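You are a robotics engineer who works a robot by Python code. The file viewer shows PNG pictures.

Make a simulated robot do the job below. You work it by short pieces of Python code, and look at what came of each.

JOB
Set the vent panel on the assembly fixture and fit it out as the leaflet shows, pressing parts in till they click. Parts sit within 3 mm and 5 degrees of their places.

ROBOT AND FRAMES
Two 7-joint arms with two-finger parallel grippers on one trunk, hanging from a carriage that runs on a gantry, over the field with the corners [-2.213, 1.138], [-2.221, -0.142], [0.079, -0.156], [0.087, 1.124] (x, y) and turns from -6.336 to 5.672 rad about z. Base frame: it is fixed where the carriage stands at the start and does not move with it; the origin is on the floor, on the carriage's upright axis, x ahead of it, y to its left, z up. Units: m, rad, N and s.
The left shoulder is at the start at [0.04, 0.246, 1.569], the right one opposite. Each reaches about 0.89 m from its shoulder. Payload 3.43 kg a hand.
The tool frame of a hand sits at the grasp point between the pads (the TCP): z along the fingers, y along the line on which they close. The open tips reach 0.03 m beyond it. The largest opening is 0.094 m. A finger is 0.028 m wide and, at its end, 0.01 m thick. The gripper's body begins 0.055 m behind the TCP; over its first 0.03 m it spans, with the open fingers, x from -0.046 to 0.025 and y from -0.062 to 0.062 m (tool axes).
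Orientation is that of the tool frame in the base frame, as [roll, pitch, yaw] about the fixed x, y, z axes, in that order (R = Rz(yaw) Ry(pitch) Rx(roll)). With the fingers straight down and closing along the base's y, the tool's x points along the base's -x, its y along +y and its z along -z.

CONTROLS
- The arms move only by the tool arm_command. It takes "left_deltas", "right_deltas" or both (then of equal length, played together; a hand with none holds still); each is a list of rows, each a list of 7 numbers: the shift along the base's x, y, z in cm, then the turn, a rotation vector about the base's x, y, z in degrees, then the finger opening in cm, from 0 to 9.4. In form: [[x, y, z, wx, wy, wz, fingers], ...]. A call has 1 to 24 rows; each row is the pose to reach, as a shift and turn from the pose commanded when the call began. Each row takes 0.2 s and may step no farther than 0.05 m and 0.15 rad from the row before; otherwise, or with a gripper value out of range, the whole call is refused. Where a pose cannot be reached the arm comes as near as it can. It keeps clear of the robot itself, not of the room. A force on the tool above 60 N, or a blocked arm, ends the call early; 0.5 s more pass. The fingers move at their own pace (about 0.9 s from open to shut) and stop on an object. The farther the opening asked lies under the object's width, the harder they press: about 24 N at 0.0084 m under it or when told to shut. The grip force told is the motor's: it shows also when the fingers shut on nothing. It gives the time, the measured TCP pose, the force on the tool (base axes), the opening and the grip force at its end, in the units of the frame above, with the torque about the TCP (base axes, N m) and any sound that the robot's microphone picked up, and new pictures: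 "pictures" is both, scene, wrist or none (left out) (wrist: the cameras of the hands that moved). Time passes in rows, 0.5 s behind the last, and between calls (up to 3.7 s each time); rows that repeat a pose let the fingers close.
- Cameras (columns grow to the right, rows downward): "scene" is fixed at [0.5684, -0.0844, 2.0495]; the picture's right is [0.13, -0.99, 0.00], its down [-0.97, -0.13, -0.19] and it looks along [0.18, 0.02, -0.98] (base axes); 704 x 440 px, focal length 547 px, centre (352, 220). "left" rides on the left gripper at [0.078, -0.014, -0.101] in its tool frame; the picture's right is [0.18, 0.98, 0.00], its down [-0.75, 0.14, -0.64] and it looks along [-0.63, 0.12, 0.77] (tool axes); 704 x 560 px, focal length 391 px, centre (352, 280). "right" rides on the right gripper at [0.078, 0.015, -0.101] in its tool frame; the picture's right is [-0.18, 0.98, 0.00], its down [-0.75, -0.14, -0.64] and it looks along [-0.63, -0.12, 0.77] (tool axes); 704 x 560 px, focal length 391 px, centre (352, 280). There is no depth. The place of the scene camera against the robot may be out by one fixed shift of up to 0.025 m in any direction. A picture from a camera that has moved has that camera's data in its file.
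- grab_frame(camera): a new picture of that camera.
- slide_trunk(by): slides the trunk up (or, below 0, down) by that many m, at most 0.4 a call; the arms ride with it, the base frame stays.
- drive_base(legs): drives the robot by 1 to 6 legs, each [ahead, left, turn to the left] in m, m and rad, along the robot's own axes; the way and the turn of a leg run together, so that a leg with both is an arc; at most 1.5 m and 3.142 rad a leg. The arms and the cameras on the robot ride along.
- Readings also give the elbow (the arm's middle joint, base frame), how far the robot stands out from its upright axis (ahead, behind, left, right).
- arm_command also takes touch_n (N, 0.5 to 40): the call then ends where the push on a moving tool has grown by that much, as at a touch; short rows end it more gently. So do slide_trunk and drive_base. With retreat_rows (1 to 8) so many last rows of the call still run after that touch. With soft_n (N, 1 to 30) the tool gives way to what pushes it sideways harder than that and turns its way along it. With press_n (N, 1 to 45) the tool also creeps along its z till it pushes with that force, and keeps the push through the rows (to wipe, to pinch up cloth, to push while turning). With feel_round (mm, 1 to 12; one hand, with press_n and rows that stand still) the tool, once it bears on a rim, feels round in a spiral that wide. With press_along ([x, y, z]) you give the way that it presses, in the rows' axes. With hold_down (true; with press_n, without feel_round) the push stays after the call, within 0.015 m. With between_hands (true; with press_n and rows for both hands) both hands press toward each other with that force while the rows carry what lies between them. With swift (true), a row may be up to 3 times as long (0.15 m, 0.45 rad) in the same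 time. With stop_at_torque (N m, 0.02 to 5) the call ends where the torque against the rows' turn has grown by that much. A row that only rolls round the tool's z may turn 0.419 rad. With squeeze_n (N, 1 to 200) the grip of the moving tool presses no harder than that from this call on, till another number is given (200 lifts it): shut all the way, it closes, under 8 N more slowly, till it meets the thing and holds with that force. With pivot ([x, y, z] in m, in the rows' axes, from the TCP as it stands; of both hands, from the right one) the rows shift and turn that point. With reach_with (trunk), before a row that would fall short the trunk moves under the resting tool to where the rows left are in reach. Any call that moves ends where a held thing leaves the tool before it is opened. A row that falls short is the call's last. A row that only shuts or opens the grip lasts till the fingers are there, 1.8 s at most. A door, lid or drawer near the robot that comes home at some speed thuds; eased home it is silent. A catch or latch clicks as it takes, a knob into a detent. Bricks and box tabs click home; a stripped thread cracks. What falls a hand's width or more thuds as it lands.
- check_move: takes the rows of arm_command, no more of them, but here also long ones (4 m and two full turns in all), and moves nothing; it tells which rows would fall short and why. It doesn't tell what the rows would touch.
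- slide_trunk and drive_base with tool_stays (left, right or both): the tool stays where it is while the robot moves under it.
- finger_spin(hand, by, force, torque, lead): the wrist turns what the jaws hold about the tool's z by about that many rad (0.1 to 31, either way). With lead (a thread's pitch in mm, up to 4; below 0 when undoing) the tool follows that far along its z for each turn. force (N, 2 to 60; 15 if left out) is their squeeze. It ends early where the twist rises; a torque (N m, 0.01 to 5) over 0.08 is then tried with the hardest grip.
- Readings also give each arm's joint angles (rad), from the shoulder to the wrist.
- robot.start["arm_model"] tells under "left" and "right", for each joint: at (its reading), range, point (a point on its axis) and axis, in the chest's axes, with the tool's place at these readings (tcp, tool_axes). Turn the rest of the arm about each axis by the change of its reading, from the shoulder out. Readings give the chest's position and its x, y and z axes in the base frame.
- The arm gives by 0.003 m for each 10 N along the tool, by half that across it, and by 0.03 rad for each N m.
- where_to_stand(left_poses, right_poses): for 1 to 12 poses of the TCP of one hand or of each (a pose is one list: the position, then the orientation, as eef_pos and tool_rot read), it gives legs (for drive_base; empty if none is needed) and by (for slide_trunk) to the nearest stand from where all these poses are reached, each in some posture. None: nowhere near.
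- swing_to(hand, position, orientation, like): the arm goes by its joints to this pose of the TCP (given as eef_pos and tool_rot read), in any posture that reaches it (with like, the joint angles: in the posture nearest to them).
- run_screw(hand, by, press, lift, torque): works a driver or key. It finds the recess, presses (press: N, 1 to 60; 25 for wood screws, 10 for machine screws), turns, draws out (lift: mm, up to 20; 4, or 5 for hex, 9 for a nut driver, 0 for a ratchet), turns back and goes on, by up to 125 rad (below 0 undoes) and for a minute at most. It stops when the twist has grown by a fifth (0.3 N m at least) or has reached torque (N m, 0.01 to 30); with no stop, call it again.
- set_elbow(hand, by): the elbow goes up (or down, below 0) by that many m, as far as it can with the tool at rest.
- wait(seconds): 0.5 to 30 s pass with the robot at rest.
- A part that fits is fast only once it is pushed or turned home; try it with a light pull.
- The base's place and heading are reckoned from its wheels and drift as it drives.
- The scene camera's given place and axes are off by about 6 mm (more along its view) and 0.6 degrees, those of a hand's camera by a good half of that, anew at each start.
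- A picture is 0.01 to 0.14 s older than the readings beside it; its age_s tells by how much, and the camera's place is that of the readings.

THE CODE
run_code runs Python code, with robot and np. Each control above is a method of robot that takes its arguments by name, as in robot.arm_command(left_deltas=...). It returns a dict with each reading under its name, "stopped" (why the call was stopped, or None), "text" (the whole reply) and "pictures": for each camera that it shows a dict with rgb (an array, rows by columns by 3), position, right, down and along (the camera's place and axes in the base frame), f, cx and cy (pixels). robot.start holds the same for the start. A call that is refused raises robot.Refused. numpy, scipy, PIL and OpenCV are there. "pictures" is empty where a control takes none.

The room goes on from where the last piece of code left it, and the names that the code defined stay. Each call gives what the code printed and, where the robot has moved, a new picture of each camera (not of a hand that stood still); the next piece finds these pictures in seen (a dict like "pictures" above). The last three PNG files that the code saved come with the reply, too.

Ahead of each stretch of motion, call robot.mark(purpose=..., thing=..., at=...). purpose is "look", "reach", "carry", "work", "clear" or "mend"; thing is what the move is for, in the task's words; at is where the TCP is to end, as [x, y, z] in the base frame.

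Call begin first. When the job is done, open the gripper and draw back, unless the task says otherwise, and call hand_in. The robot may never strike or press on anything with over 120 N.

Request:
begin()

```text
The code runs in /workdir/runs/start0.
time_s: 0.0
left_eef_pos: [0.4568, 0.0823, 1.1275]
left_tool_rot: [3.141, -0.001, 3.141]
left_force: [0.7, -0.3, -0.7]
left_wrist_torque: [-0.03, -0.02, 0.02]
left_grip_width: 0.094
left_gripper_force: 0.1
left_joint angles: [0.18, -0.054, -0.4, 1.681, 0.072, -1.868, 0.335]
left_elbow: [0.1273, 0.2148, 1.2403]
right_eef_pos: [0.5129, -0.3632, 1.0888]
right_tool_rot: [-3.141, 0.0, -3.141]
right_force: [-0.2, -0.3, -0.2]
right_wrist_torque: [-0.02, 0.0, 0.02]
right_grip_width: 0.0941
right_gripper_force: 0.1
right_joint angles: [0.276, 0.066, 0.236, 1.447, -0.007, -1.731, -0.237]
right_elbow: [0.159, -0.276, 1.251]
trunk travel left (down, up): [-0.722, 0.059]
robot x, y, heading: [0.0019, 0.0016, -0.005]
stands out: [0.559, 0.094, 0.306, 0.425]
chest position: [-0.0005, 0.0004, 1.5694]
chest axes: [[1.0, 0.0, 0.0], [0.0, 1.0, 0.0], [0.0, 0.0, 1.0]]
at 0 s; pictures: scene, right, left
```

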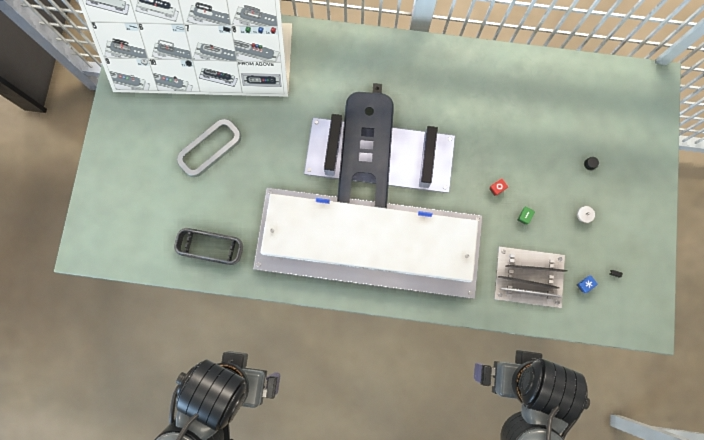

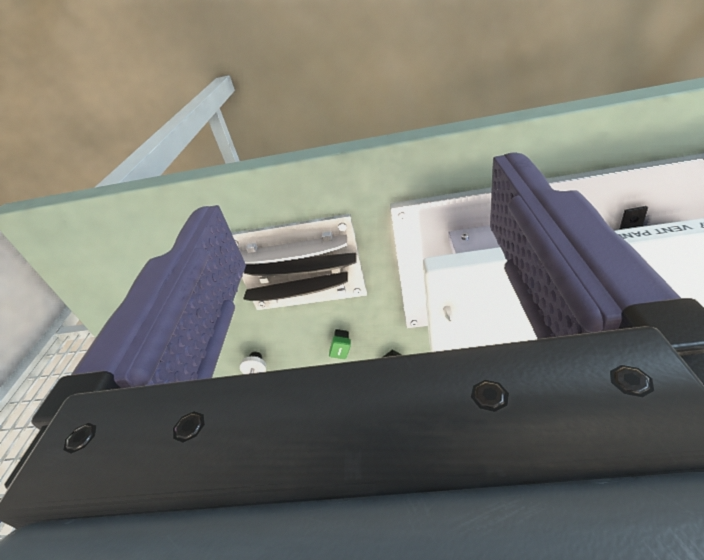

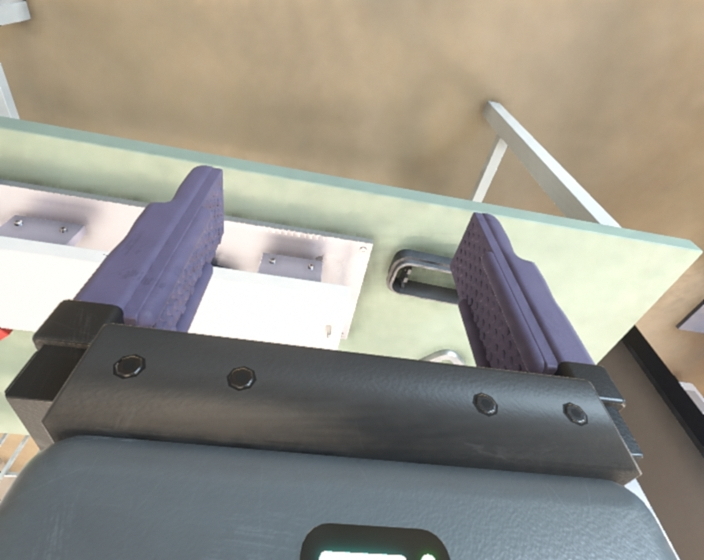

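```python
from PIL import Image
import json
s=robot.start
print(s.keys())
for k,p in s['pictures'].items():
    print(k,{kk:(vv if kk!='rgb' else vv.shape) for kk,vv in p.items()})
print(s['arm_model'])
def crop(img,box,scale,name):
    im=Image.fromarray(img).crop(box)
    im=im.resize((int(im.width*scale),int(im.height*scale)),Image.BICUBIC); im.save(name)
sc=s['pictures']['scene']['rgb']
crop(sc,(80,0,300,110),6,'a.png')
crop(sc,(230,70,500,310),5,'b.png')
crop(sc,(470,130,650,320),6,'c.png')
```

```text
dict_keys(['stopped', 'text', 'time_s', 'left_eef_pos', 'left_tool_rot', 'left_force', 'left_wrist_torque', 'left_grip_width', 'left_gripper_force', 'left_joint angles', 'left_elbow', 'right_eef_pos', 'right_tool_rot', 'right_force', 'right_wrist_torque', 'right_grip_width', 'right_gripper_force', 'right_joint angles', 'right_elbow', 'trunk travel left (down, up)', 'robot x, y, heading', 'stands out', 'chest position', 'chest axes', 'pictures', 'arm_model'])
scene {'position': array([ 0.5684, -0.0844,  2.0495]), 'right': array([ 0.1287, -0.9917,  0.    ]), 'down': array([-0.9744, -0.1265, -0.1857]), 'along': array([ 0.1841,  0.0239, -0.9826]), 'f': 547.1, 'cx': 352.0, 'cy': 220.0, 'age_s': 0.055, 'rgb': (440, 704, 3)}
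right {'position': array([ 0.4341, -0.3493,  1.1909]), 'right': array([ 0.1848,  0.9828, -0.0013]), 'down': array([ 0.7535, -0.1408,  0.6422]), 'along': array([ 0.6309, -0.1197, -0.7665]), 'f': 390.9, 'cx': 352.0, 'cy': 280.0, 'age_s': 0.031, 'rgb': (560, 704, 3)}
left {'position': array([0.3776, 0.0658, 1.227 ]), 'right': array([-1.845e-01,  9.828e-01,  1.000e-04]), 'down': array([0.7533, 0.1414, 0.6423]), 'along': array([ 0.6313,  0.1185, -0.7665]), 'f': 390.9, 'cx': 352.0, 'cy': 280.0, 'age_s': 0.023, 'rgb': (560, 704, 3)}
{'left': {'at': [0.17907, -0.05358, -0.39951, 1.6804, 0.07103, -1.8668, 0.33423], 'range': [[-1.15192, 2.96706], [-0.40143, 2.56563], [-2.56563, 2.56563], [0.03491, 2.51327], [-1.46608, 1.46608], [-2.00713, 2.00713], [-3.00197, 3.00197]], 'point': [[0.04, 0.1732, 0.0], [0.04, 0.2462, 0.0], [0.0581, 0.2407, -0.0999], [0.1285, 0.2159, -0.3271], [0.3856, 0.1053, -0.2747], [0.4562, 0.0807, -0.2519], [0.4562, 0.0807, -0.3069]], 'axis': [[0.0, -1.0, 0.0], [0.984, 0.0, 0.1781], [-0.1779, 0.0536, 0.9826], [-0.3916, -0.9199, -0.0207], [-0.2755, 0.0957, 0.9565], [-0.3282, -0.9446, 0.0], [0.0, 0.0, 1.0]], 'slides': [False, False, False, False, False, False, False], 'tcp': [0.4562, 0.0807, -0.4419], 'tool_axes': [[-1.0, 0.0001, 0.0], [0.0001, 1.0, 0.0], [0.0, 0.0, -1.0]]}, 'right': {'at': [0.27576, 0.06685, 0.23597, 1.44775, -0.00768, -1.73119, -0.23736], 'range': [[-1.15192, 2.96706], [-0.40143, 2.56563], [-2.56563, 2.56563], [0.03491, 2.51327], [-1.46608, 1.46608], [-2.00713, 2.00713], [-3.00197, 3.00197]], 'point': [[0.04, -0.1732, 0.0], [0.04, -0.2462, 0.0], [0.0676, -0.253, -0.0976], [0.1611, -0.2761, -0.3165], [0.437, -0.3451, -0.3022], [0.512, -0.3633, -0.2897], [0.512, -0.3633, -0.3447]], 'axis': [[0.0, -1.0, 0.0], [-0.9622, 0.0, -0.2722], [0.2716, -0.0667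, -0.9601], [-0.2426, -0.9701, -0.0012], [0.1552, -0.0376, -0.9872], [-0.2352, -0.9719, 0.0], [-0.0001, 0.0, -1.0]], 'slides': [False, False, False, False, False, False, False], 'tcp': [0.512, -0.3633, -0.4797], 'tool_axes': [[-1.0, 0.0, 0.0001], [0.0, 1.0, 0.0], [-0.0001, 0.0, -1.0]]}}
at 0 s; pictures: a.png, b.png, c.png
```

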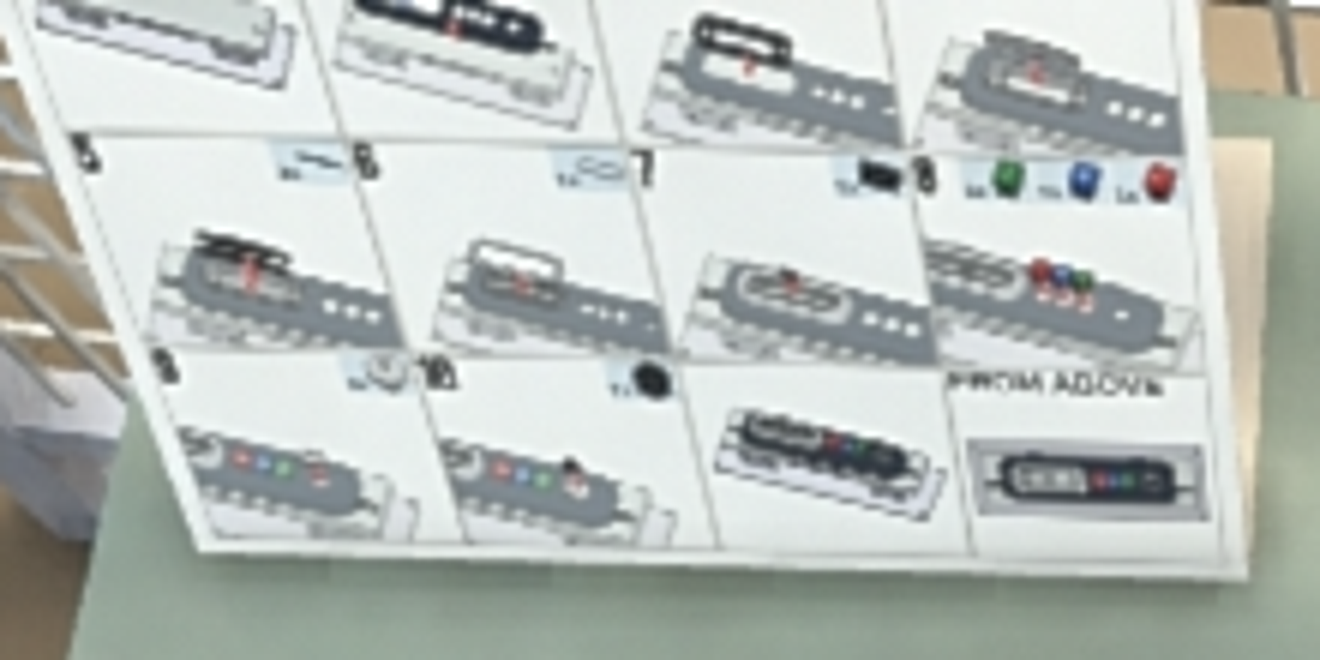

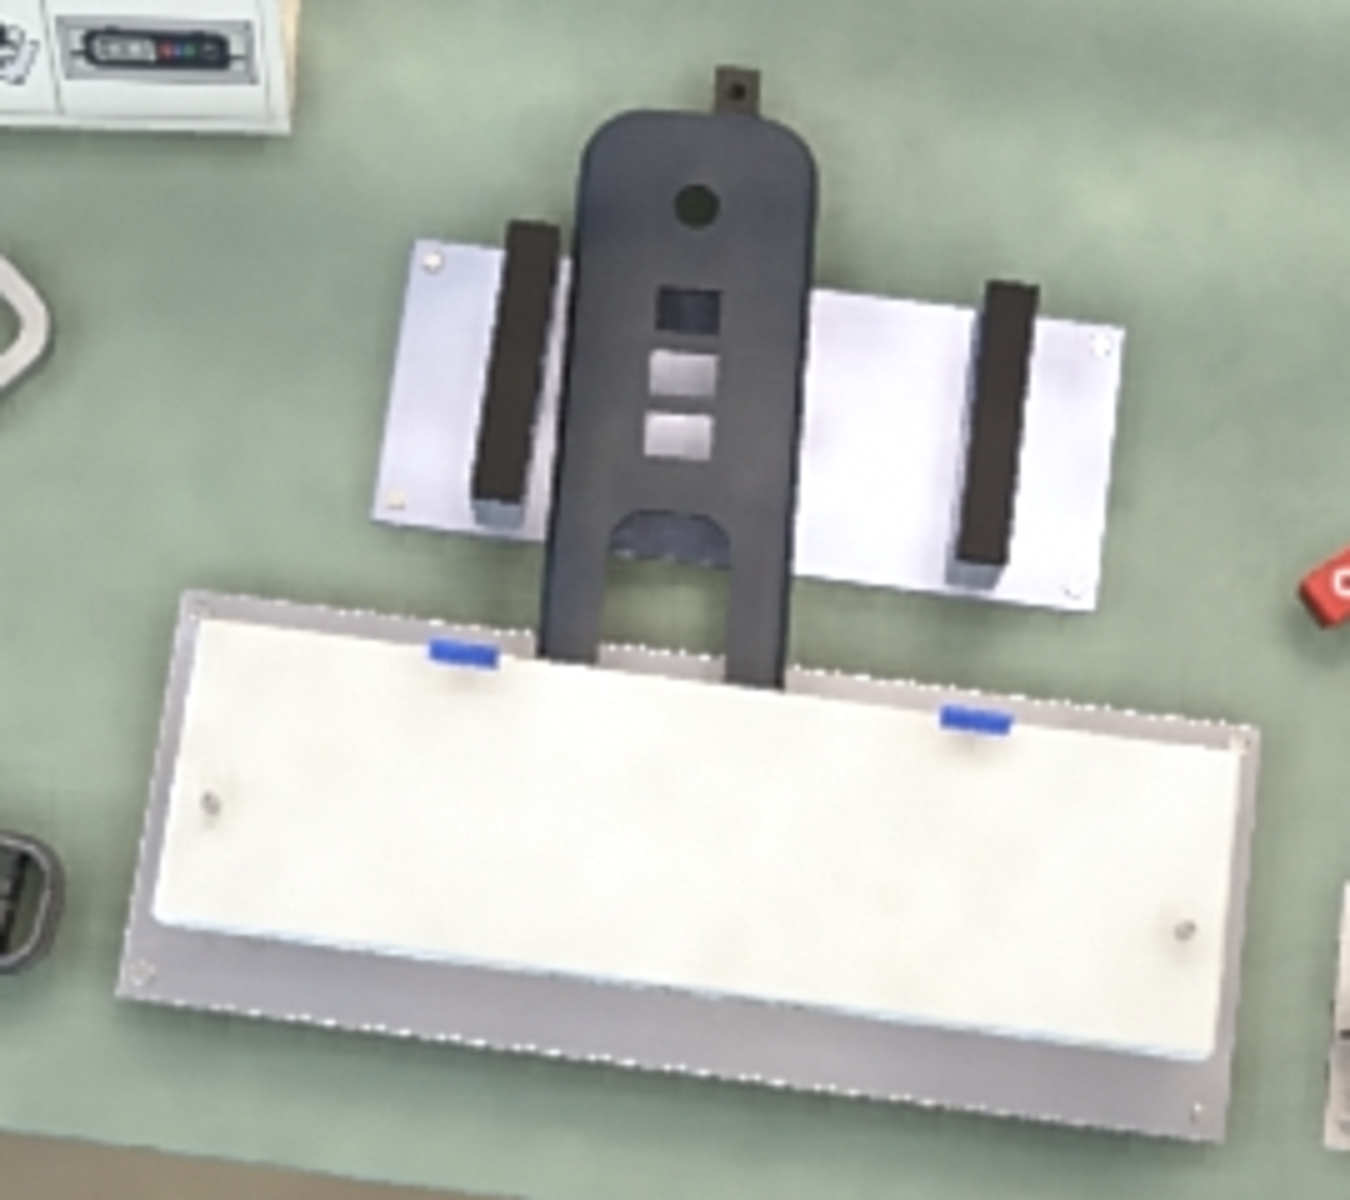

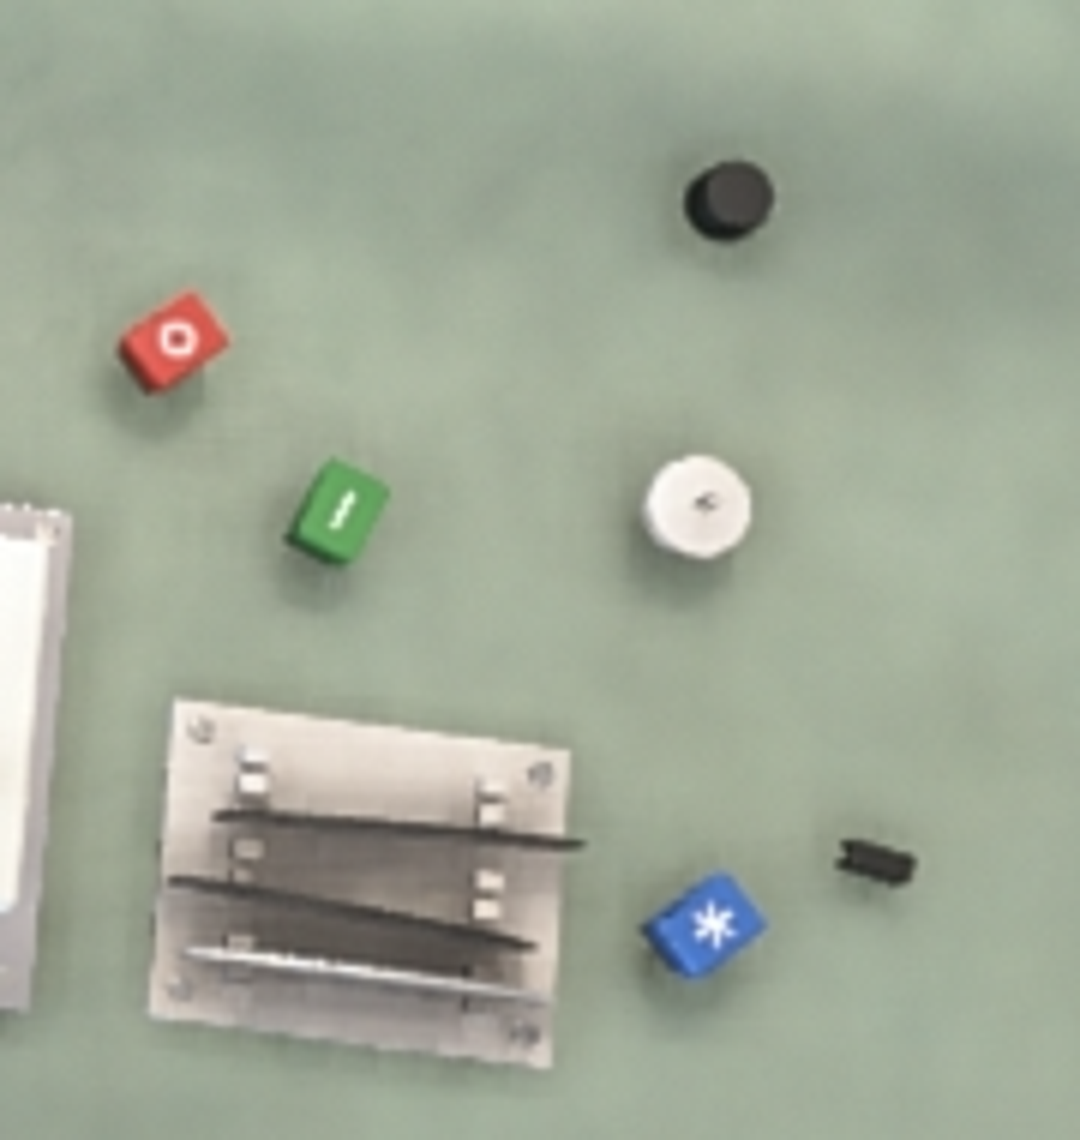

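```python
r=s['pictures']['right']['rgb']; l=s['pictures']['left']['rgb']
crop(r,(220,190,420,380),6,'a.png')
crop(r,(380,140,704,360),4,'b.png')
crop(l,(0,160,480,380),3,'c.png')
```

```text
at 0 s; pictures: a.png, b.png, c.png
```

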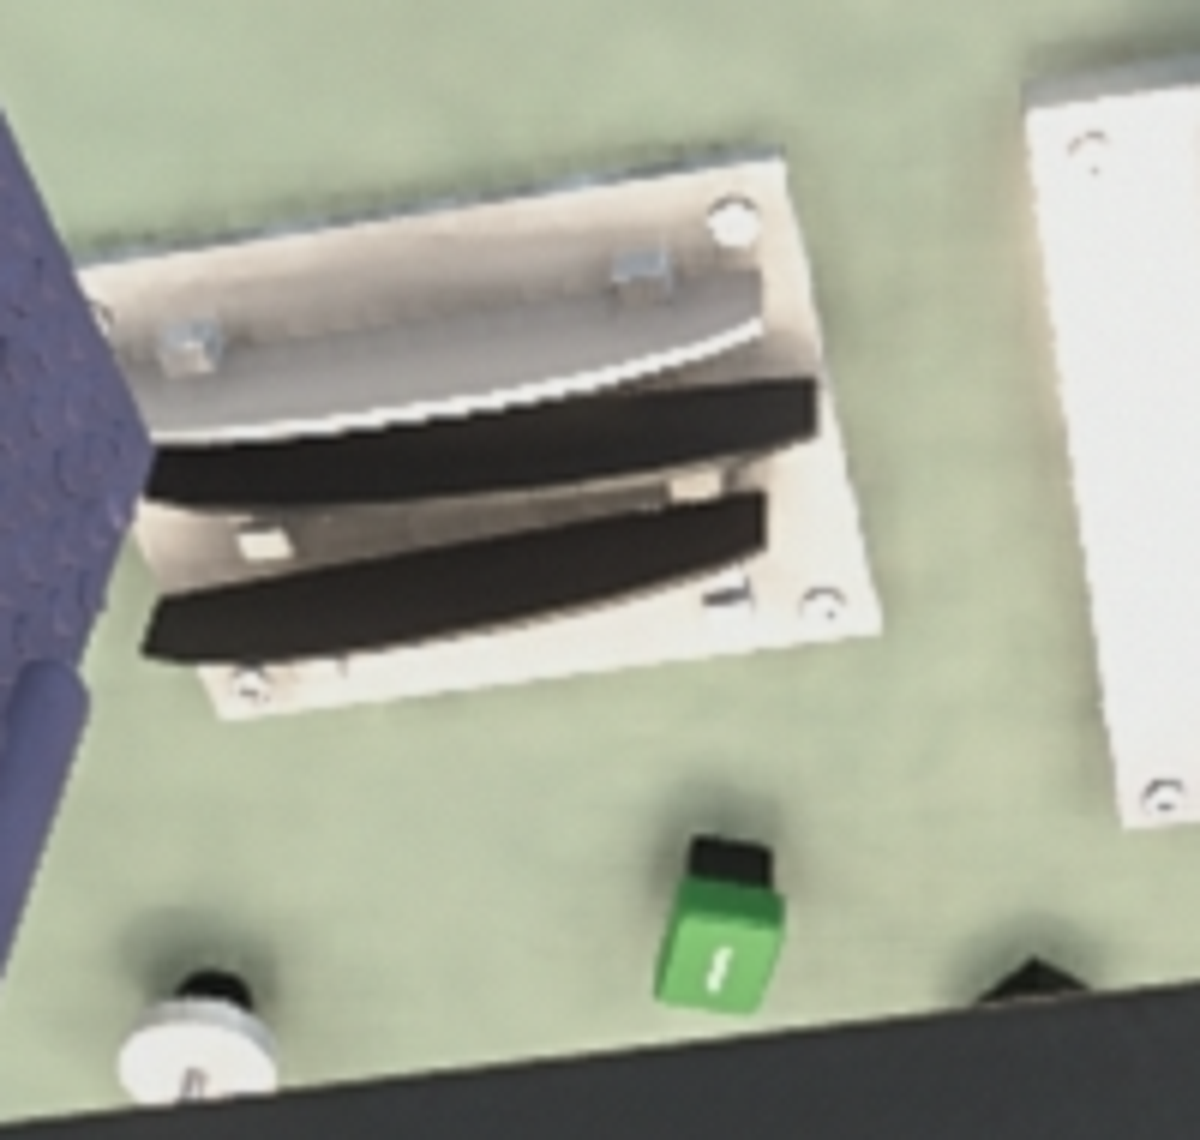

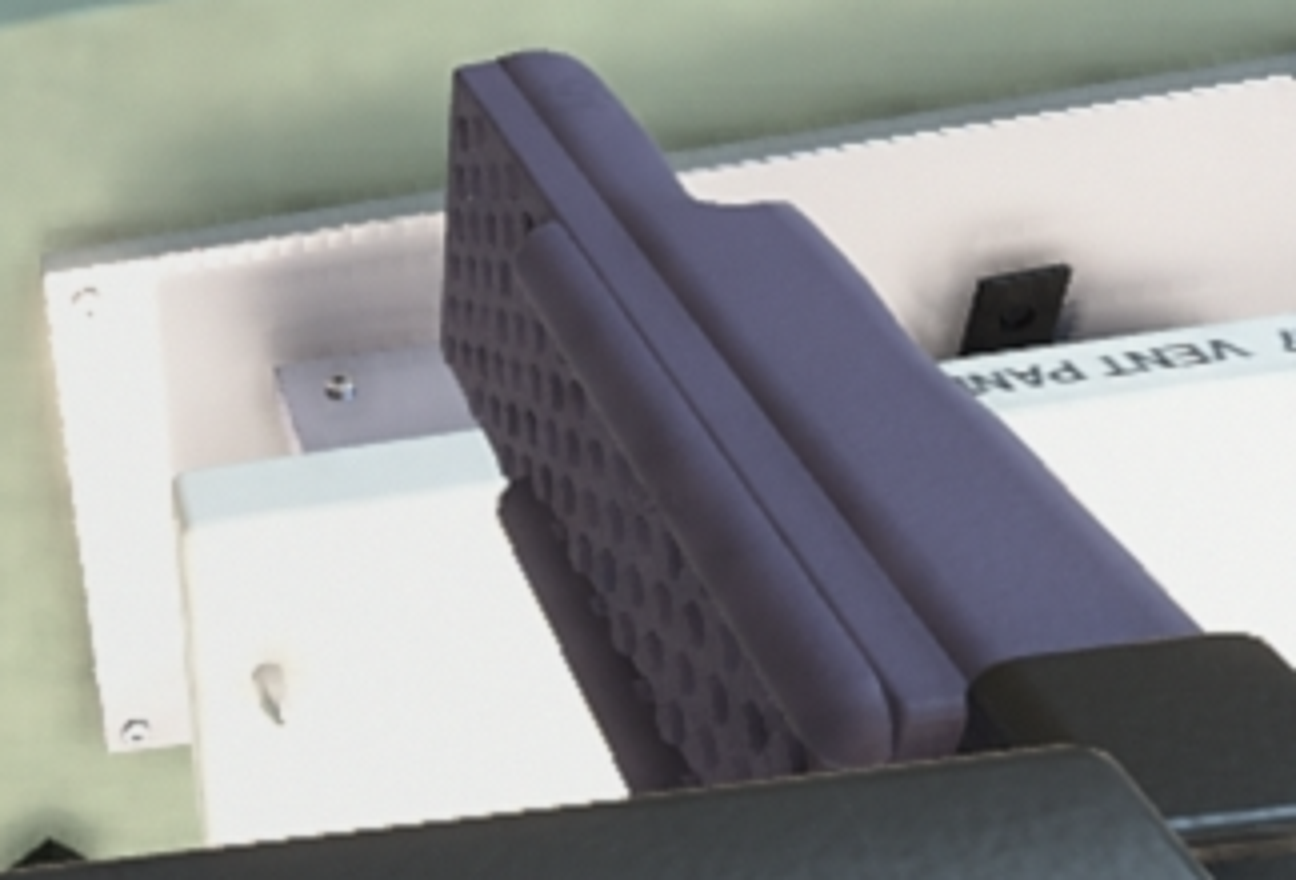

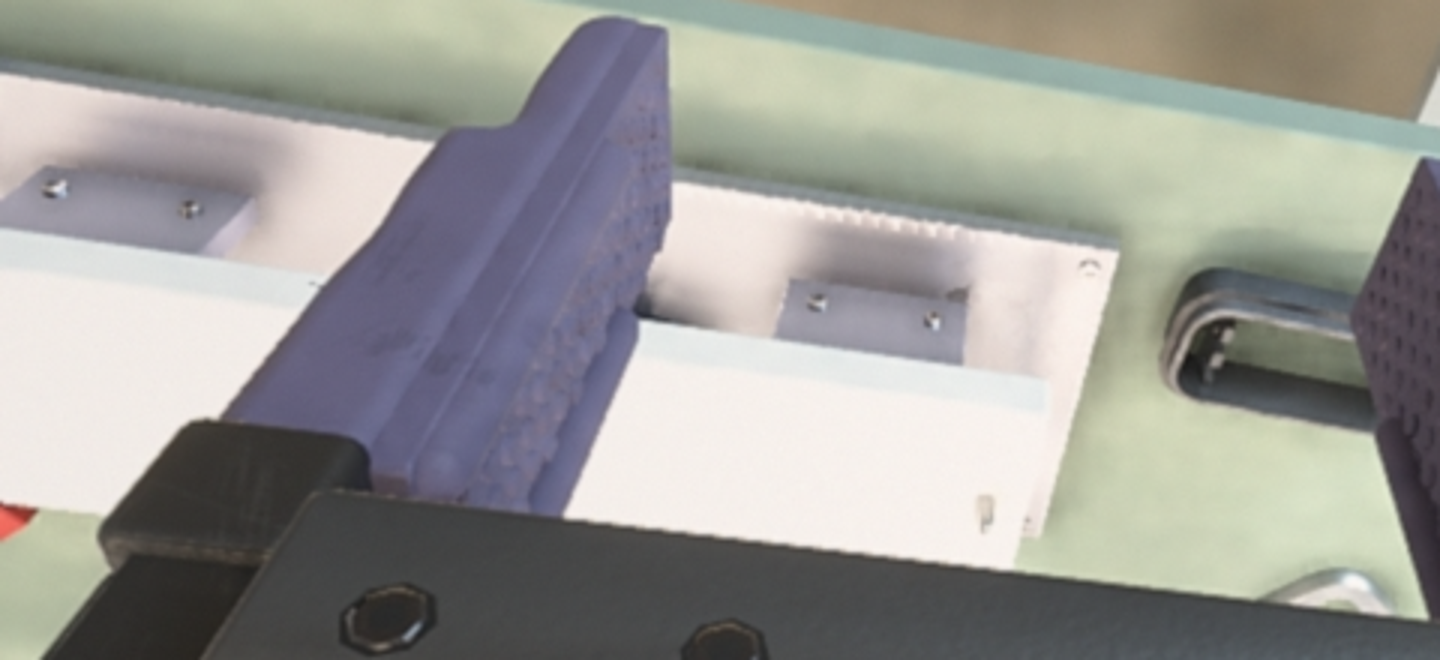

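```python
from scipy.spatial.transform import Rotation as Rot
import cv2
np.set_printoptions(precision=4,suppress=True)
def ray(c,u,v):
    d=np.array(c['along'])+np.array(c['right'])*(u-c['cx'])/c['f']+np.array(c['down'])*(v-c['cy'])/c['f']
    return np.array(c['position']),d/np.linalg.norm(d)
def onz(c,u,v,z):
    o,d=ray(c,u,v); return o+d*(z-o[2])/d[2]
def proj(c,P):
    P=np.atleast_2d(P)-np.array(c['position'])
    z=P@np.array(c['along'])
    return np.stack([c['cx']+c['f']*(P@np.array(c['right']))/z,c['cy']+c['f']*(P@np.array(c['down']))/z],1)
def tri(*obs):
    A=np.zeros((3,3));b=np.zeros(3)
    rs=[ray(*o) for o in obs]
    for o,d in rs:
        M=np.eye(3)-np.outer(d,d);A+=M;b+=M@o
    P=np.linalg.solve(A,b)
    return P,[round(float(np.linalg.norm(np.cross(P-o,d))),4) for o,d in rs]
S0,R0,L0=[s['pictures'][k] for k in('scene','right','left')]
print('base near right',tri((S0,475,297.6),(R0,391.2,207.5)))
print('base far right',tri((S0,481.6,216),(R0,407,328)))
print('top near right',tri((S0,472.4,281.6),(R0,426,272)))
print('base near left',tri((S0,253.4,268.6),(L0,372.7,243.3)))
print('top near left',tri((S0,260.8,253.8),(L0,348,297.5)))
print('pin R',tri((S0,467,256),(R0,447,308)))
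print('pin L',tri((S0,272,230.6),(L0,328.5,326)))
print('rack near left',tri((S0,470+152/6,130+1016/6),(R0,220+783/6,190+160/6)))
print('rack far left',tri((S0,470+176/6,130+699/6),(R0,220+881/6,190+632/6)))
print('rack far right',tri((S0,470+570/6,130+751/6),(R0,220+222/6,190+719/6)))
print('green top',tri((S0,470+343/6,130+510/6),(R0,220+720/6,190+968/6)))
print('table near left',tri((S0,54,271),(L0,700,254)))
print(s['text'])
```

```text
base near right (array([ 0.6597, -0.3499,  0.8017]), [0.0031, 0.0031])
base far right (array([ 0.848 , -0.349 ,  0.8112]), [0.0005, 0.0005])
top near right (array([ 0.6865, -0.324 ,  0.8894]), [0.0016, 0.0016])
base near left (array([0.6612, 0.1506, 0.8021]), [0.0039, 0.0039])
top near left (array([0.6882, 0.1237, 0.8843]), [0.0045, 0.0045])
pin R (array([ 0.7385, -0.3063,  0.8918]), [0.0026, 0.0026])
pin L (array([0.7409, 0.1078, 0.8846]), [0.0043, 0.0043])
rack near left (array([ 0.6624, -0.3965,  0.8013]), [0.0023, 0.0023])
rack far left (array([ 0.7838, -0.3965,  0.8031]), [0.0012, 0.0012])
rack far right (array([ 0.7837, -0.5496,  0.8012]), [0.0003, 0.0003])
green top (array([ 0.8598, -0.4478,  0.8287]), [0.0006, 0.0006])
table near left (array([0.6023, 0.6103, 0.7839]), [0.006, 0.006])
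time_s: 0.0
left_eef_pos: [0.4568, 0.0823, 1.1275]
left_tool_rot: [3.141, -0.001, 3.141]
left_force: [0.7, -0.3, -0.7]
left_wrist_torque: [-0.03, -0.02, 0.02]
left_grip_width: 0.094
left_gripper_force: 0.1
left_joint angles: [0.18, -0.054, -0.4, 1.681, 0.072, -1.868, 0.335]
left_elbow: [0.1273, 0.2148, 1.2403]
right_eef_pos: [0.5129, -0.3632, 1.0888]
right_tool_rot: [-3.141, 0.0, -3.141]
right_force: [-0.2, -0.3, -0.2]
right_wrist_torque: [-0.02, 0.0, 0.02]
right_grip_width: 0.0941
right_gripper_force: 0.1
right_joint angles: [0.276, 0.066, 0.236, 1.447, -0.007, -1.731, -0.237]
right_elbow: [0.159, -0.276, 1.251]
trunk travel left (down, up): [-0.722, 0.059]
robot x, y, heading: [0.0019, 0.0016, -0.005]
stands out: [0.559, 0.094, 0.306, 0.425]
chest position: [-0.0005, 0.0004, 1.5694]
chest axes: [[1.0, 0.0, 0.0], [0.0, 1.0, 0.0], [0.0, 0.0, 1.0]]
at 0 s; pictures: none, as the robot has not moved
```

```python
fr=[robot.grab_frame(camera='scene')['pictures']['scene']['rgb'].astype(float) for i in range(8)]
avg=np.mean(fr,0).astype(np.uint8)
for n,(u,v,z) in dict(leafBL=(113,92,.80),leafBR=(288,96,.80),tabfar=(377.5,88.3,.81),hole=(369.3,111,.83),sq1=(367.6,132.4,.83),sq2=(366.6,144.6,.83),sq3=(365.7,157.2,.83),ventend=(364,172,.83),
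  pl=(340,190,.83),pr=(388,190,.83),rail1a=(336,114.5,.83),rail1b=(329.5,170,.83),rail2a=(432,127,.83),housing=(208.5,246,.81),bezel=(209,147,.80),red=(499.5,186.5,.83),green=(527,215,.83),blue=(589,284,.83),dial=(587,214,.82),knob=(592.5,163,.81),slider=(616,273.5,.80),
  tl=(100,85,.79),tr=(680,62,.79),br=(674,354,.79)).items():
    print(n,onz(S0,u,v,z))
print('tab near',onz(R0,380+1017/4,140+316/4,.806))
crop(avg,(80,0,300,110),6,'a.png')
crop(avg,(160,100,280,280),7,'b.png')
crop(avg,(295,70,465,225),7,'c.png')
```

```text
leafBL [1.0418 0.5632 0.8   ]
leafBR [1.0864 0.1396 0.8   ]
tabfar [ 1.1296 -0.0737  0.81  ]
hole [ 1.0614 -0.0615  0.83  ]
sq1 [ 1.0084 -0.0641  0.83  ]
sq2 [ 0.9785 -0.0655  0.83  ]
sq3 [ 0.9479 -0.0672  0.83  ]
ventend [ 0.9122 -0.0677  0.83  ]
pl [ 0.8627 -0.0184  0.83  ]
pr [ 0.8769 -0.1276  0.83  ]
rail1a [1.0427 0.0152 0.83  ]
rail1b [0.9067 0.0119 0.83  ]
rail2a [ 1.041  -0.2121  0.83  ]
housing [0.6985 0.2632 0.81  ]
bezel [0.9343 0.3069 0.8   ]
red [ 0.918  -0.3804  0.83  ]
green [ 0.8595 -0.4476  0.83  ]
blue [ 0.7212 -0.595   0.83  ]
dial [ 0.882  -0.5868  0.82  ]
knob [ 1.0087 -0.5977  0.81  ]
slider [ 0.7568 -0.6675  0.8   ]
tl [1.0595 0.6039 0.79  ]
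tr [ 1.3041 -0.8086  0.79  ]
br [ 0.5944 -0.8081  0.79  ]
tab near [ 0.721  -0.0779  0.806 ]
at 0 s; pictures: a.png, b.png, c.png
```

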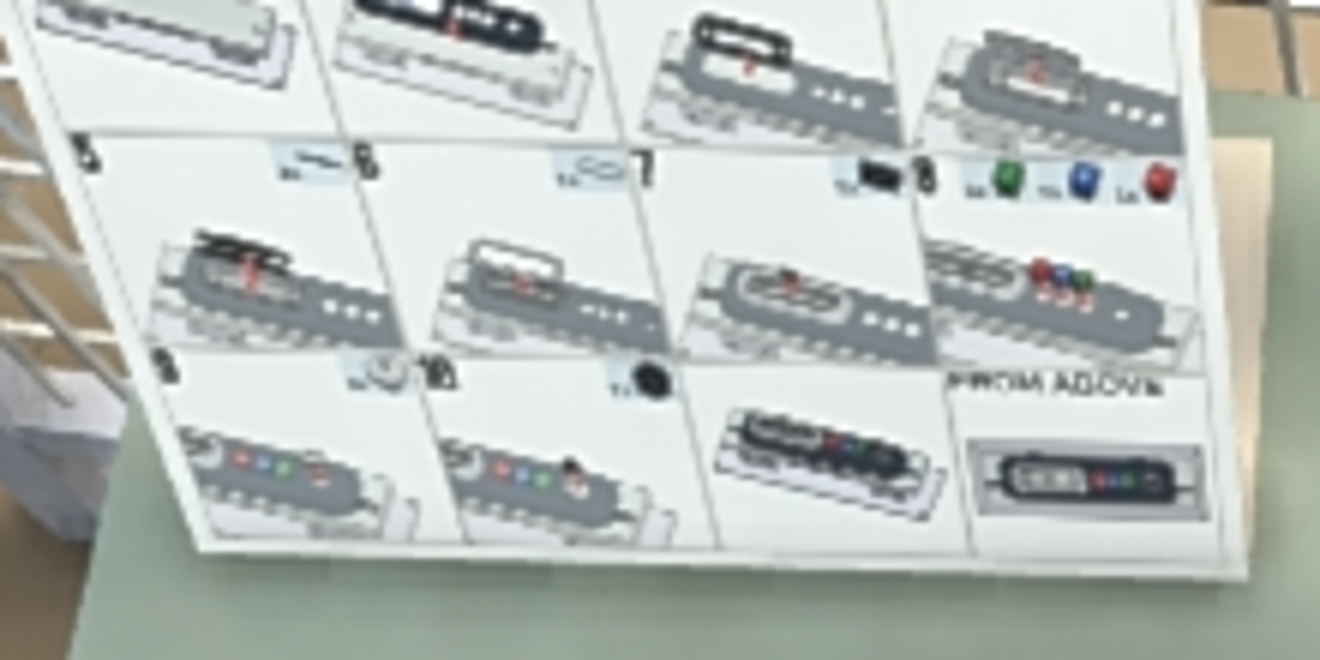

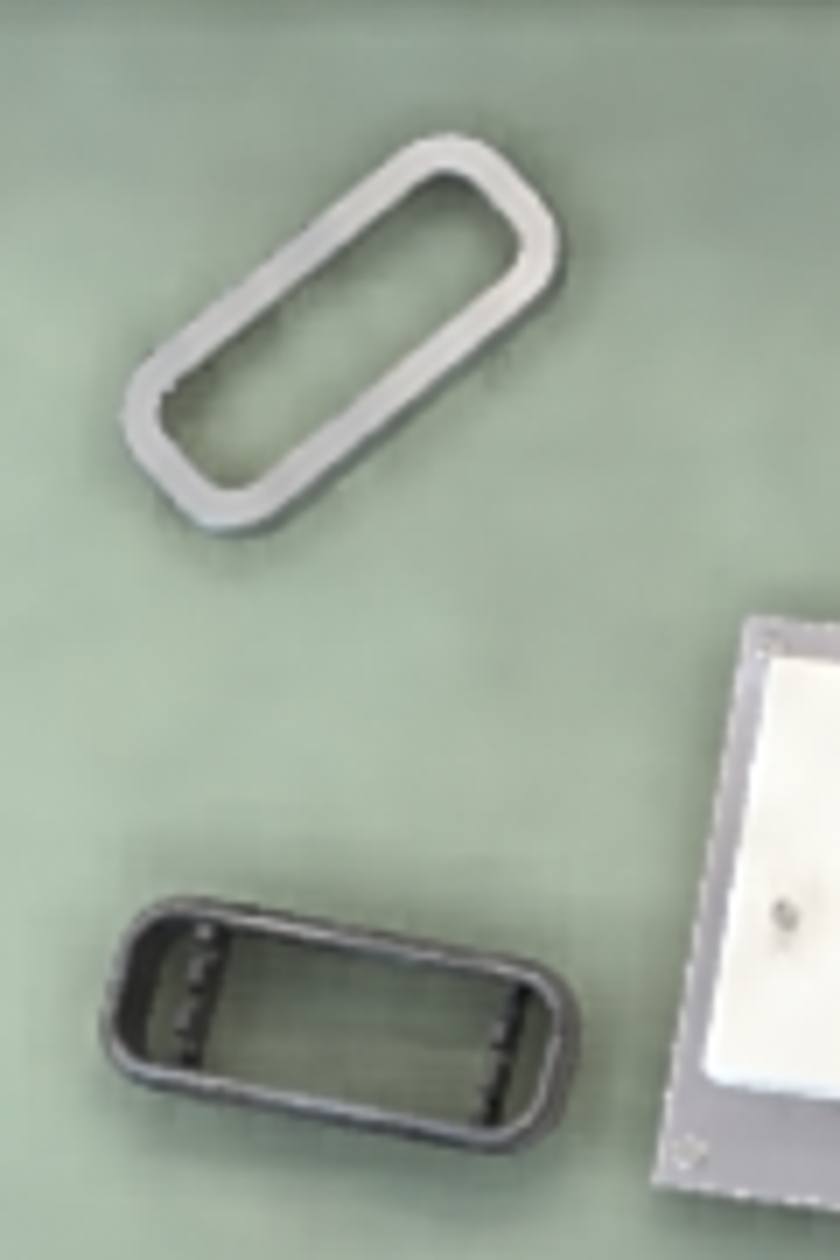

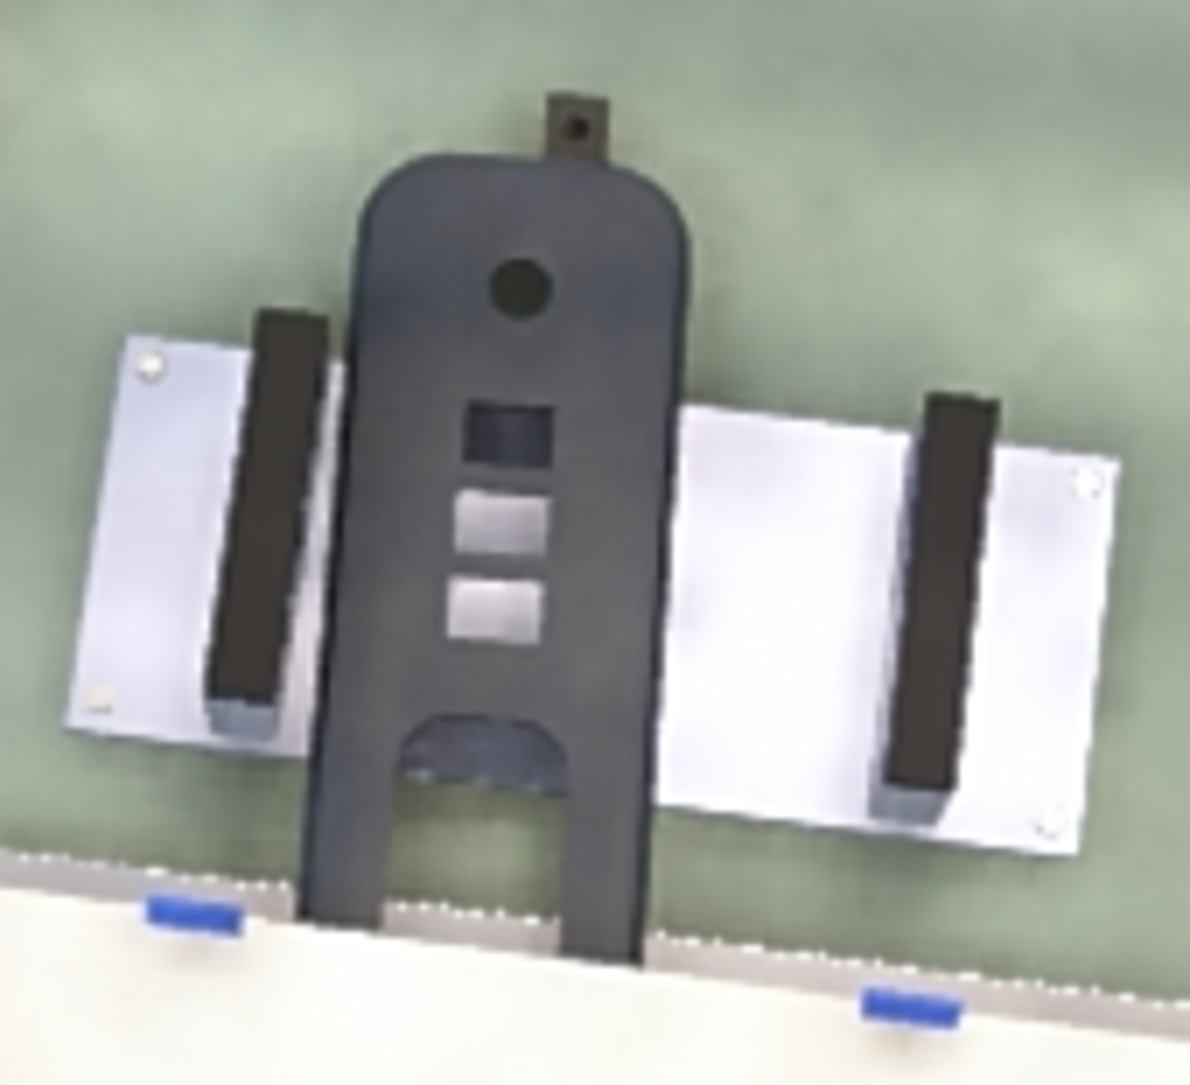

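```python
from scipy.optimize import least_squares
AM=s['arm_model']
def fk(hand,q):
    m=AM[hand]; R=np.eye(3); t=np.zeros(3); pts=[]
    for i in range(7):
        a=np.array(m['axis'][i]);a=a/np.linalg.norm(a);p=np.array(m['point'][i])
        pts.append(R@p+t)
        Ri=Rot.from_rotvec(a*(q[i]-m['at'][i])).as_matrix()
        t=R@(p-Ri@p)+t; R=R@Ri
    return R@np.array(m['tcp'])+t, R@np.array(m['tool_axes']).T, np.array(pts)
def Rz(d): return Rot.from_euler('z',d,degrees=True).as_matrix()
def Ry(d): return Rot.from_euler('y',d,degrees=True).as_matrix()
def Rx(d): return Rot.from_euler('x',d,degrees=True).as_matrix()
DOWN=np.diag([-1.,1,-1])
def ori(yaw,tilt=0):  # yaw: heading the camera looks toward; tilt>0: fingers lean that way
    return Rz(yaw)@Ry(-tilt)@DOWN
def ik(hand,stand,P,R,q0=None):
    x,y,h,z=stand
    Pc=Rz(h).T@(np.array(P)-[x,y,z]);Rc=Rz(h).T@R
    rg=np.array(AM[hand]['range']);mid=rg.mean(1);half=(rg[:,1]-rg[:,0])/2
    def f(q):
        p,r,_=fk(hand,q)
        return np.r_[(p-Pc)*100,Rot.from_matrix(r@Rc.T).as_rotvec()*30,0.1*((q-mid)/half)**5]
    q0=np.array(AM[hand]['at']) if q0 is None else q0
    r=least_squares(f,np.clip(q0,rg[:,0]+.02,rg[:,1]-.02),bounds=(rg[:,0]+.01,rg[:,1]-.01))
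    e=Rz(h)@fk(hand,r.x)[2][3]+[x,y,z]
    return r.x.round(2),round(np.linalg.norm(r.fun[:6]),2),e.round(2)
for q4 in(0.035,0.2,0.4,0.6,0.8,1.0):
    p,r,pts=fk('right',[0,0,0,q4,0,0,0]);print(q4,np.linalg.norm(pts[5]-pts[1]))
keys=dict(panel=((.885,-.11,.84),ori(0)),pull=((1.01,-.11,.88),ori(0,10)),pullup=((1.0,-.11,.98),ori(0,10)),place=((.715,-.06,.93),ori(-90)),placeup=((.715,-.06,1.0),ori(-90)),
 hous=((.70,.263,.83),ori(-90)),vent=((.756,-.02,.95),ori(-90)),vane=((.72,-.47,.83),ori(-90)),bezel=((.934,.307,.825),ori(-45)))
for st in[(.078,0,60,1.25),(.078,0.05,45,1.22),(.078,0,75,1.28)]:
    print(st)
    for k,(P,R) in keys.items(): print('  ',k,*ik('right',st,P,R))
def pose(P,R): return list(map(float,P))+list(map(float,Rot.from_matrix(R).as_euler('xyz')))
print(robot.where_to_stand(right_poses=[pose(*keys[k]) for k in('panel','pull','pullup','place','placeup','hous','vent')])['text'])
print(robot.where_to_stand(left_poses=[pose(*keys[k]) for k in('panel','pull','pullup','place','placeup','hous','vent')])['text'])
```

```text
0.035 0.7009555136487684
0.2 0.7027176205707579
0.4 0.6984526950599145
0.6 0.6872163293577989
0.8 0.6691211584584478
1.0 0.6443486242736102
(0.078, 0, 60, 1.25)
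   panel [ 0.3   0.51  1.    1.19  0.01 -1.78 -0.04] 0.0 [ 0.53 -0.1   0.99]
   pull [ 0.64  0.89  0.76  0.51 -0.26 -1.37  0.21] 0.0 [ 0.62 -0.11  1.11]
   pullup [ 0.98  0.88  0.53  0.5   1.01 -1.5  -0.96] 0.0 [ 0.64 -0.06  1.16]
   place [ 0.05  0.08  0.97  2.04 -0.   -2.    1.64] 5.5 [ 0.37 -0.08  0.92]
   placeup [ 0.07  0.1   0.97  2.13 -0.   -2.    1.64] 10.03 [ 0.38 -0.08  0.92]
   hous [ 0.4   0.17  0.16  1.4   0.35 -1.85  2.06] 0.0 [0.45 0.02 0.96]
   vent [ 0.16  0.2   0.88  1.89  0.   -2.    1.72] 6.0 [ 0.43 -0.07  0.93]
   vane [-0.16  0.53  1.75  1.23  0.34 -1.79  0.56] 0.0 [ 0.46 -0.23  0.98]
   bezel [ 1.12  0.44  0.2   0.18 -0.   -1.24  1.35] 6.15 [0.58 0.08 1.14]
(0.078, 0.05, 45, 1.22)
   panel [ 0.54  0.49  0.67  1.07  0.01 -1.78 -0.03] 0.0 [ 0.53 -0.1   0.98]
   pull [ 1.14  0.76  0.31  0.18 -0.   -1.25 -0.02] 0.91 [ 0.61 -0.1   1.15]
   pullup [ 1.13  0.81  0.32  0.44 -0.49 -1.53  0.42] 0.0 [ 0.61 -0.12  1.15]
   place [ 0.16  0.14  0.69  1.96  0.   -2.    1.65] 6.94 [ 0.38 -0.09  0.9 ]
   placeup [ 0.19  0.16  0.69  2.03  0.   -2.    1.65] 11.38 [ 0.39 -0.09  0.9 ]
   hous [ 0.54  0.08 -0.05  1.33  0.32 -1.88  2.05] 0.0 [0.44 0.03 0.95]
   vent [ 0.32  0.22  0.59  1.78  0.   -2.    1.73] 7.03 [ 0.43 -0.07  0.92]
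   vane [ 0.05  0.61  1.46  1.21  0.05 -1.82  0.83] 0.0 [ 0.45 -0.24  0.96]
   bezel [ 1.2   0.22  0.08  0.18 -0.   -1.25  1.34] 7.89 [0.56 0.08 1.13]
(0.078, 0, 75, 1.28)
   panel [ 0.09  0.63  1.24  1.03  0.88 -1.71 -0.88] 0.0 [ 0.55 -0.05  1.03]
   pull [ 0.14  0.98  1.37  0.53 -0.25 -1.33  0.1 ] 0.0 [ 0.62 -0.07  1.12]
   pullup [ 0.48  1.06  1.11  0.59  1.01 -1.49 -1.07] 0.0 [ 0.64 -0.03  1.16]
   place [ 0.01  0.05  1.4   2.04 -0.   -2.    1.48] 3.69 [ 0.37 -0.03  0.94]
   placeup [ 0.01  0.05  1.4   2.15 -0.   -2.    1.48] 8.26 [ 0.38 -0.03  0.94]
   hous [ 0.18  0.2   0.54  1.56  0.29 -1.83  2.03] 0.0 [0.43 0.04 0.96]
   vent [ 0.05  0.17  1.29  1.93 -0.   -2.    1.58] 4.47 [ 0.42 -0.02  0.95]
   vane [-0.41  0.63  2.2   0.83  0.75 -1.57  0.07] 0.0 [ 0.51 -0.2   1.05]
   bezel [ 0.94  0.7   0.44  0.18 -0.   -1.23  1.29] 3.35 [0.6  0.13 1.16]
legs: [[0.0801, 0.0018, 0.0], [0.0, 0.0, 1.047]]
by: -0.5
legs: [[0.0797, -0.0685, 0.0], [0.0, 0.0, -1.571]]
by: -0.4
at 0 s; pictures: scene
```

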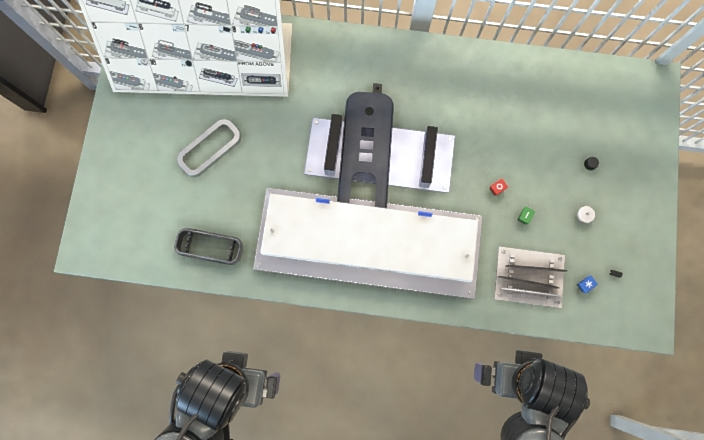

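```python
def ik5(hand,stand,P,R,q5,q0=None):
    x,y,h,z=stand
    Pc=Rz(h).T@(np.array(P)-[x,y,z]);Rc=Rz(h).T@R
    rg=np.array(AM[hand]['range'])
    def f(q):
        p,r,_=fk(hand,q)
        return np.r_[(p-Pc)*100,Rot.from_matrix(r@Rc.T).as_rotvec()*30,0.3*(q[4]-q5)]
    q0=np.array(AM[hand]['at']) if q0 is None else np.array(q0)
    q0=q0.copy();q0[4]=q5
    r=least_squares(f,np.clip(q0,rg[:,0]+.02,rg[:,1]-.02),bounds=(rg[:,0]+.01,rg[:,1]-.01))
    e=Rz(h)@fk(hand,r.x)[2][3]+[x,y,z]
    return r.x.round(2),round(np.linalg.norm(r.fun[:6]),2),e.round(2)
for st in[(.078,0.02,60,1.27),(.078,0,70,1.31)]:
  for q5 in(-1.1,):
    print(st,q5)
    for k,(P,R) in keys.items(): print('  ',k,*ik5('right',st,P,R,q5))
keys2=dict(red=((.918,-.38,.84),ori(-30)),green=((.86,-.448,.84),ori(-30)),blue=((.72,-.595,.84),ori(-30)),dial=((.882,-.587,.84),ori(-30)),knob=((1.009,-.598,.82),ori(-25,35)),slider=((.757,-.667,.825),ori(-90)),
 b=((.756,-.13,.96),ori(-90)),bup=((.756,-.13,1.02),ori(-90)),d=((.756,-.235,.97),ori(-30)),kn=((.756,-.235,.96),ori(0,35)))
for st in[(.078,-0.15,55,1.2),(.078,-0.15,55,1.27)]:
    print(st)
    for k,(P,R) in keys2.items(): print('  ',k,*ik5('right',st,P,R,-1.1))
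```

```text
(0.078, 0.02, 60, 1.27) -1.1
   panel [ 0.33  0.66  1.21  0.9  -1.1  -1.68  0.86] 0.0 [ 0.56 -0.1   1.04]
   pull [ 0.77  1.03  0.56  0.18 -0.41 -1.16  0.35] 0.03 [ 0.64 -0.1   1.17]
   pullup [ 1.    1.19  0.16  0.19 -1.08 -1.13  0.99] 0.0 [ 0.64 -0.12  1.23]
   place [-1.14  1.23  1.02  1.86 -1.46 -0.17 -2.12] 1.25 [ 0.56 -0.3   1.22]
   placeup [-1.14  1.19  1.13  1.9  -1.46 -0.15 -2.13] 6.66 [ 0.55 -0.3   1.22]
   hous [ 1.43  0.87 -1.93  1.28 -1.1   0.04 -1.66] 0.0 [0.64 0.02 1.23]
   vent [-1.14  1.41  1.03  1.71 -1.46 -0.08 -2.1 ] 0.67 [ 0.6  -0.25  1.24]
   vane [-1.14  0.79  1.14  1.2  -1.38 -0.37 -2.99] 9.83 [ 0.44 -0.37  1.17]
   bezel [ 1.08  0.45  0.23  0.18 -0.   -1.21  1.33] 5.86 [0.59 0.1  1.15]
(0.078, 0, 70, 1.31) -1.1
   panel [ 0.06  0.71  1.38  0.83 -1.1  -1.5   0.89] 0.0 [ 0.56 -0.11  1.07]
   pull [ 0.41  1.09  0.99  0.18 -0.28 -1.11  0.19] 0.04 [ 0.64 -0.09  1.19]
   pullup [ 0.27  1.24  0.88  0.31 -1.1  -1.12  1.  ] 0.0 [ 0.65 -0.12  1.23]
   place [-1.14  0.96  1.04  1.85 -1.46 -0.28 -2.21] 0.85 [ 0.55 -0.29  1.22]
   placeup [-1.14  0.91  1.15  1.91 -1.46 -0.27 -2.22] 6.25 [ 0.53 -0.3   1.22]
   hous [ 1.13  1.08 -1.61  1.29 -1.1  -0.08 -1.72] 0.0 [0.65 0.02 1.23]
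   vent [-1.14  1.15  1.04  1.72 -1.46 -0.19 -2.17] 0.52 [ 0.59 -0.25  1.25]
   vane [-1.14  1.03  0.06  0.47 -0.66  0.79 -2.99] 2.86 [ 0.55 -0.28  1.21]
   bezel [ 0.95  0.6   0.38  0.18 -0.   -1.16  1.31] 5.41 [0.59 0.11 1.18]
(0.078, -0.15, 55, 1.2)
   red [ 0.47  0.92  1.09  0.6  -1.1  -1.65  1.3 ] 0.0 [ 0.59 -0.34  1.04]
   green [ 0.37  0.73  1.49  0.99 -1.1  -1.93  1.05] 0.0 [ 0.56 -0.33  0.99]
   blue [ 0.09  0.55  1.82  1.43 -0.56 -2.    0.21] 0.02 [ 0.48 -0.36  0.93]
   dial [ 0.03  1.24  1.41  0.18 -0.68 -1.38  0.63] 0.01 [ 0.58 -0.44  1.12]
   knob [ 0.34  1.13  1.18  0.18 -0.02 -0.71  0.01] 0.78 [ 0.59 -0.4   1.09]
   slider [-1.14  0.94  1.23  1.16 -1.46 -0.37 -2.99] 10.23 [ 0.45 -0.55  1.12]
   b [-0.42  2.05  0.07  1.75 -1.1   0.36 -1.79] 0.0 [ 0.6  -0.35  1.33]
   bup [-0.28  2.18 -0.02  1.76 -1.1   0.5  -1.78] 0.0 [ 0.58 -0.35  1.38]
   d [ 0.2   0.24  0.89  1.94 -0.   -2.    0.58] 10.32 [ 0.44 -0.25  0.89]
   kn [ 0.56 -0.06  1.33  2.22 -1.1  -1.88  0.5 ] 0.0 [ 0.42 -0.11  0.92]
(0.078, -0.15, 55, 1.27)
   red [ 0.56  1.07  0.55  0.19 -0.98 -1.13  1.29] 0.0 [ 0.61 -0.35  1.16]
   green [ 0.18  0.79  1.35  0.78 -1.1  -1.59  1.17] 0.0 [ 0.54 -0.37  1.06]
   blue [ 0.05  0.58  1.94  1.17 -1.1  -1.85  0.68] 0.0 [ 0.48 -0.38  1.  ]
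   dial [ 0.19  1.12  1.35  0.18 -0.04 -1.3   0.04] 0.45 [ 0.58 -0.42  1.15]
   knob [ 0.28  1.04  1.26  0.18 -0.01 -0.6  -0.01] 3.18 [ 0.58 -0.39  1.13]
   slider [-1.14  1.34  0.13  0.6  -0.75  0.71 -2.99] 0.6 [ 0.54 -0.49  1.21]
   b [ 2.26  1.32 -2.56  1.67 -1.25  0.12 -1.89] 0.0 [ 0.62 -0.37  1.31]
   bup [-0.45  2.03  0.09  1.75 -1.1   0.34 -1.8 ] 0.0 [ 0.6  -0.35  1.39]
   d [ 0.17  0.21  0.89  1.87 -0.   -2.    0.58] 5.9 [ 0.42 -0.25  0.95]
   kn [ 0.25 -0.04  1.23  2.14 -1.1  -1.64  0.74] 0.0 [ 0.37 -0.19  0.94]
at 0 s; pictures: none, as the robot has not moved
```

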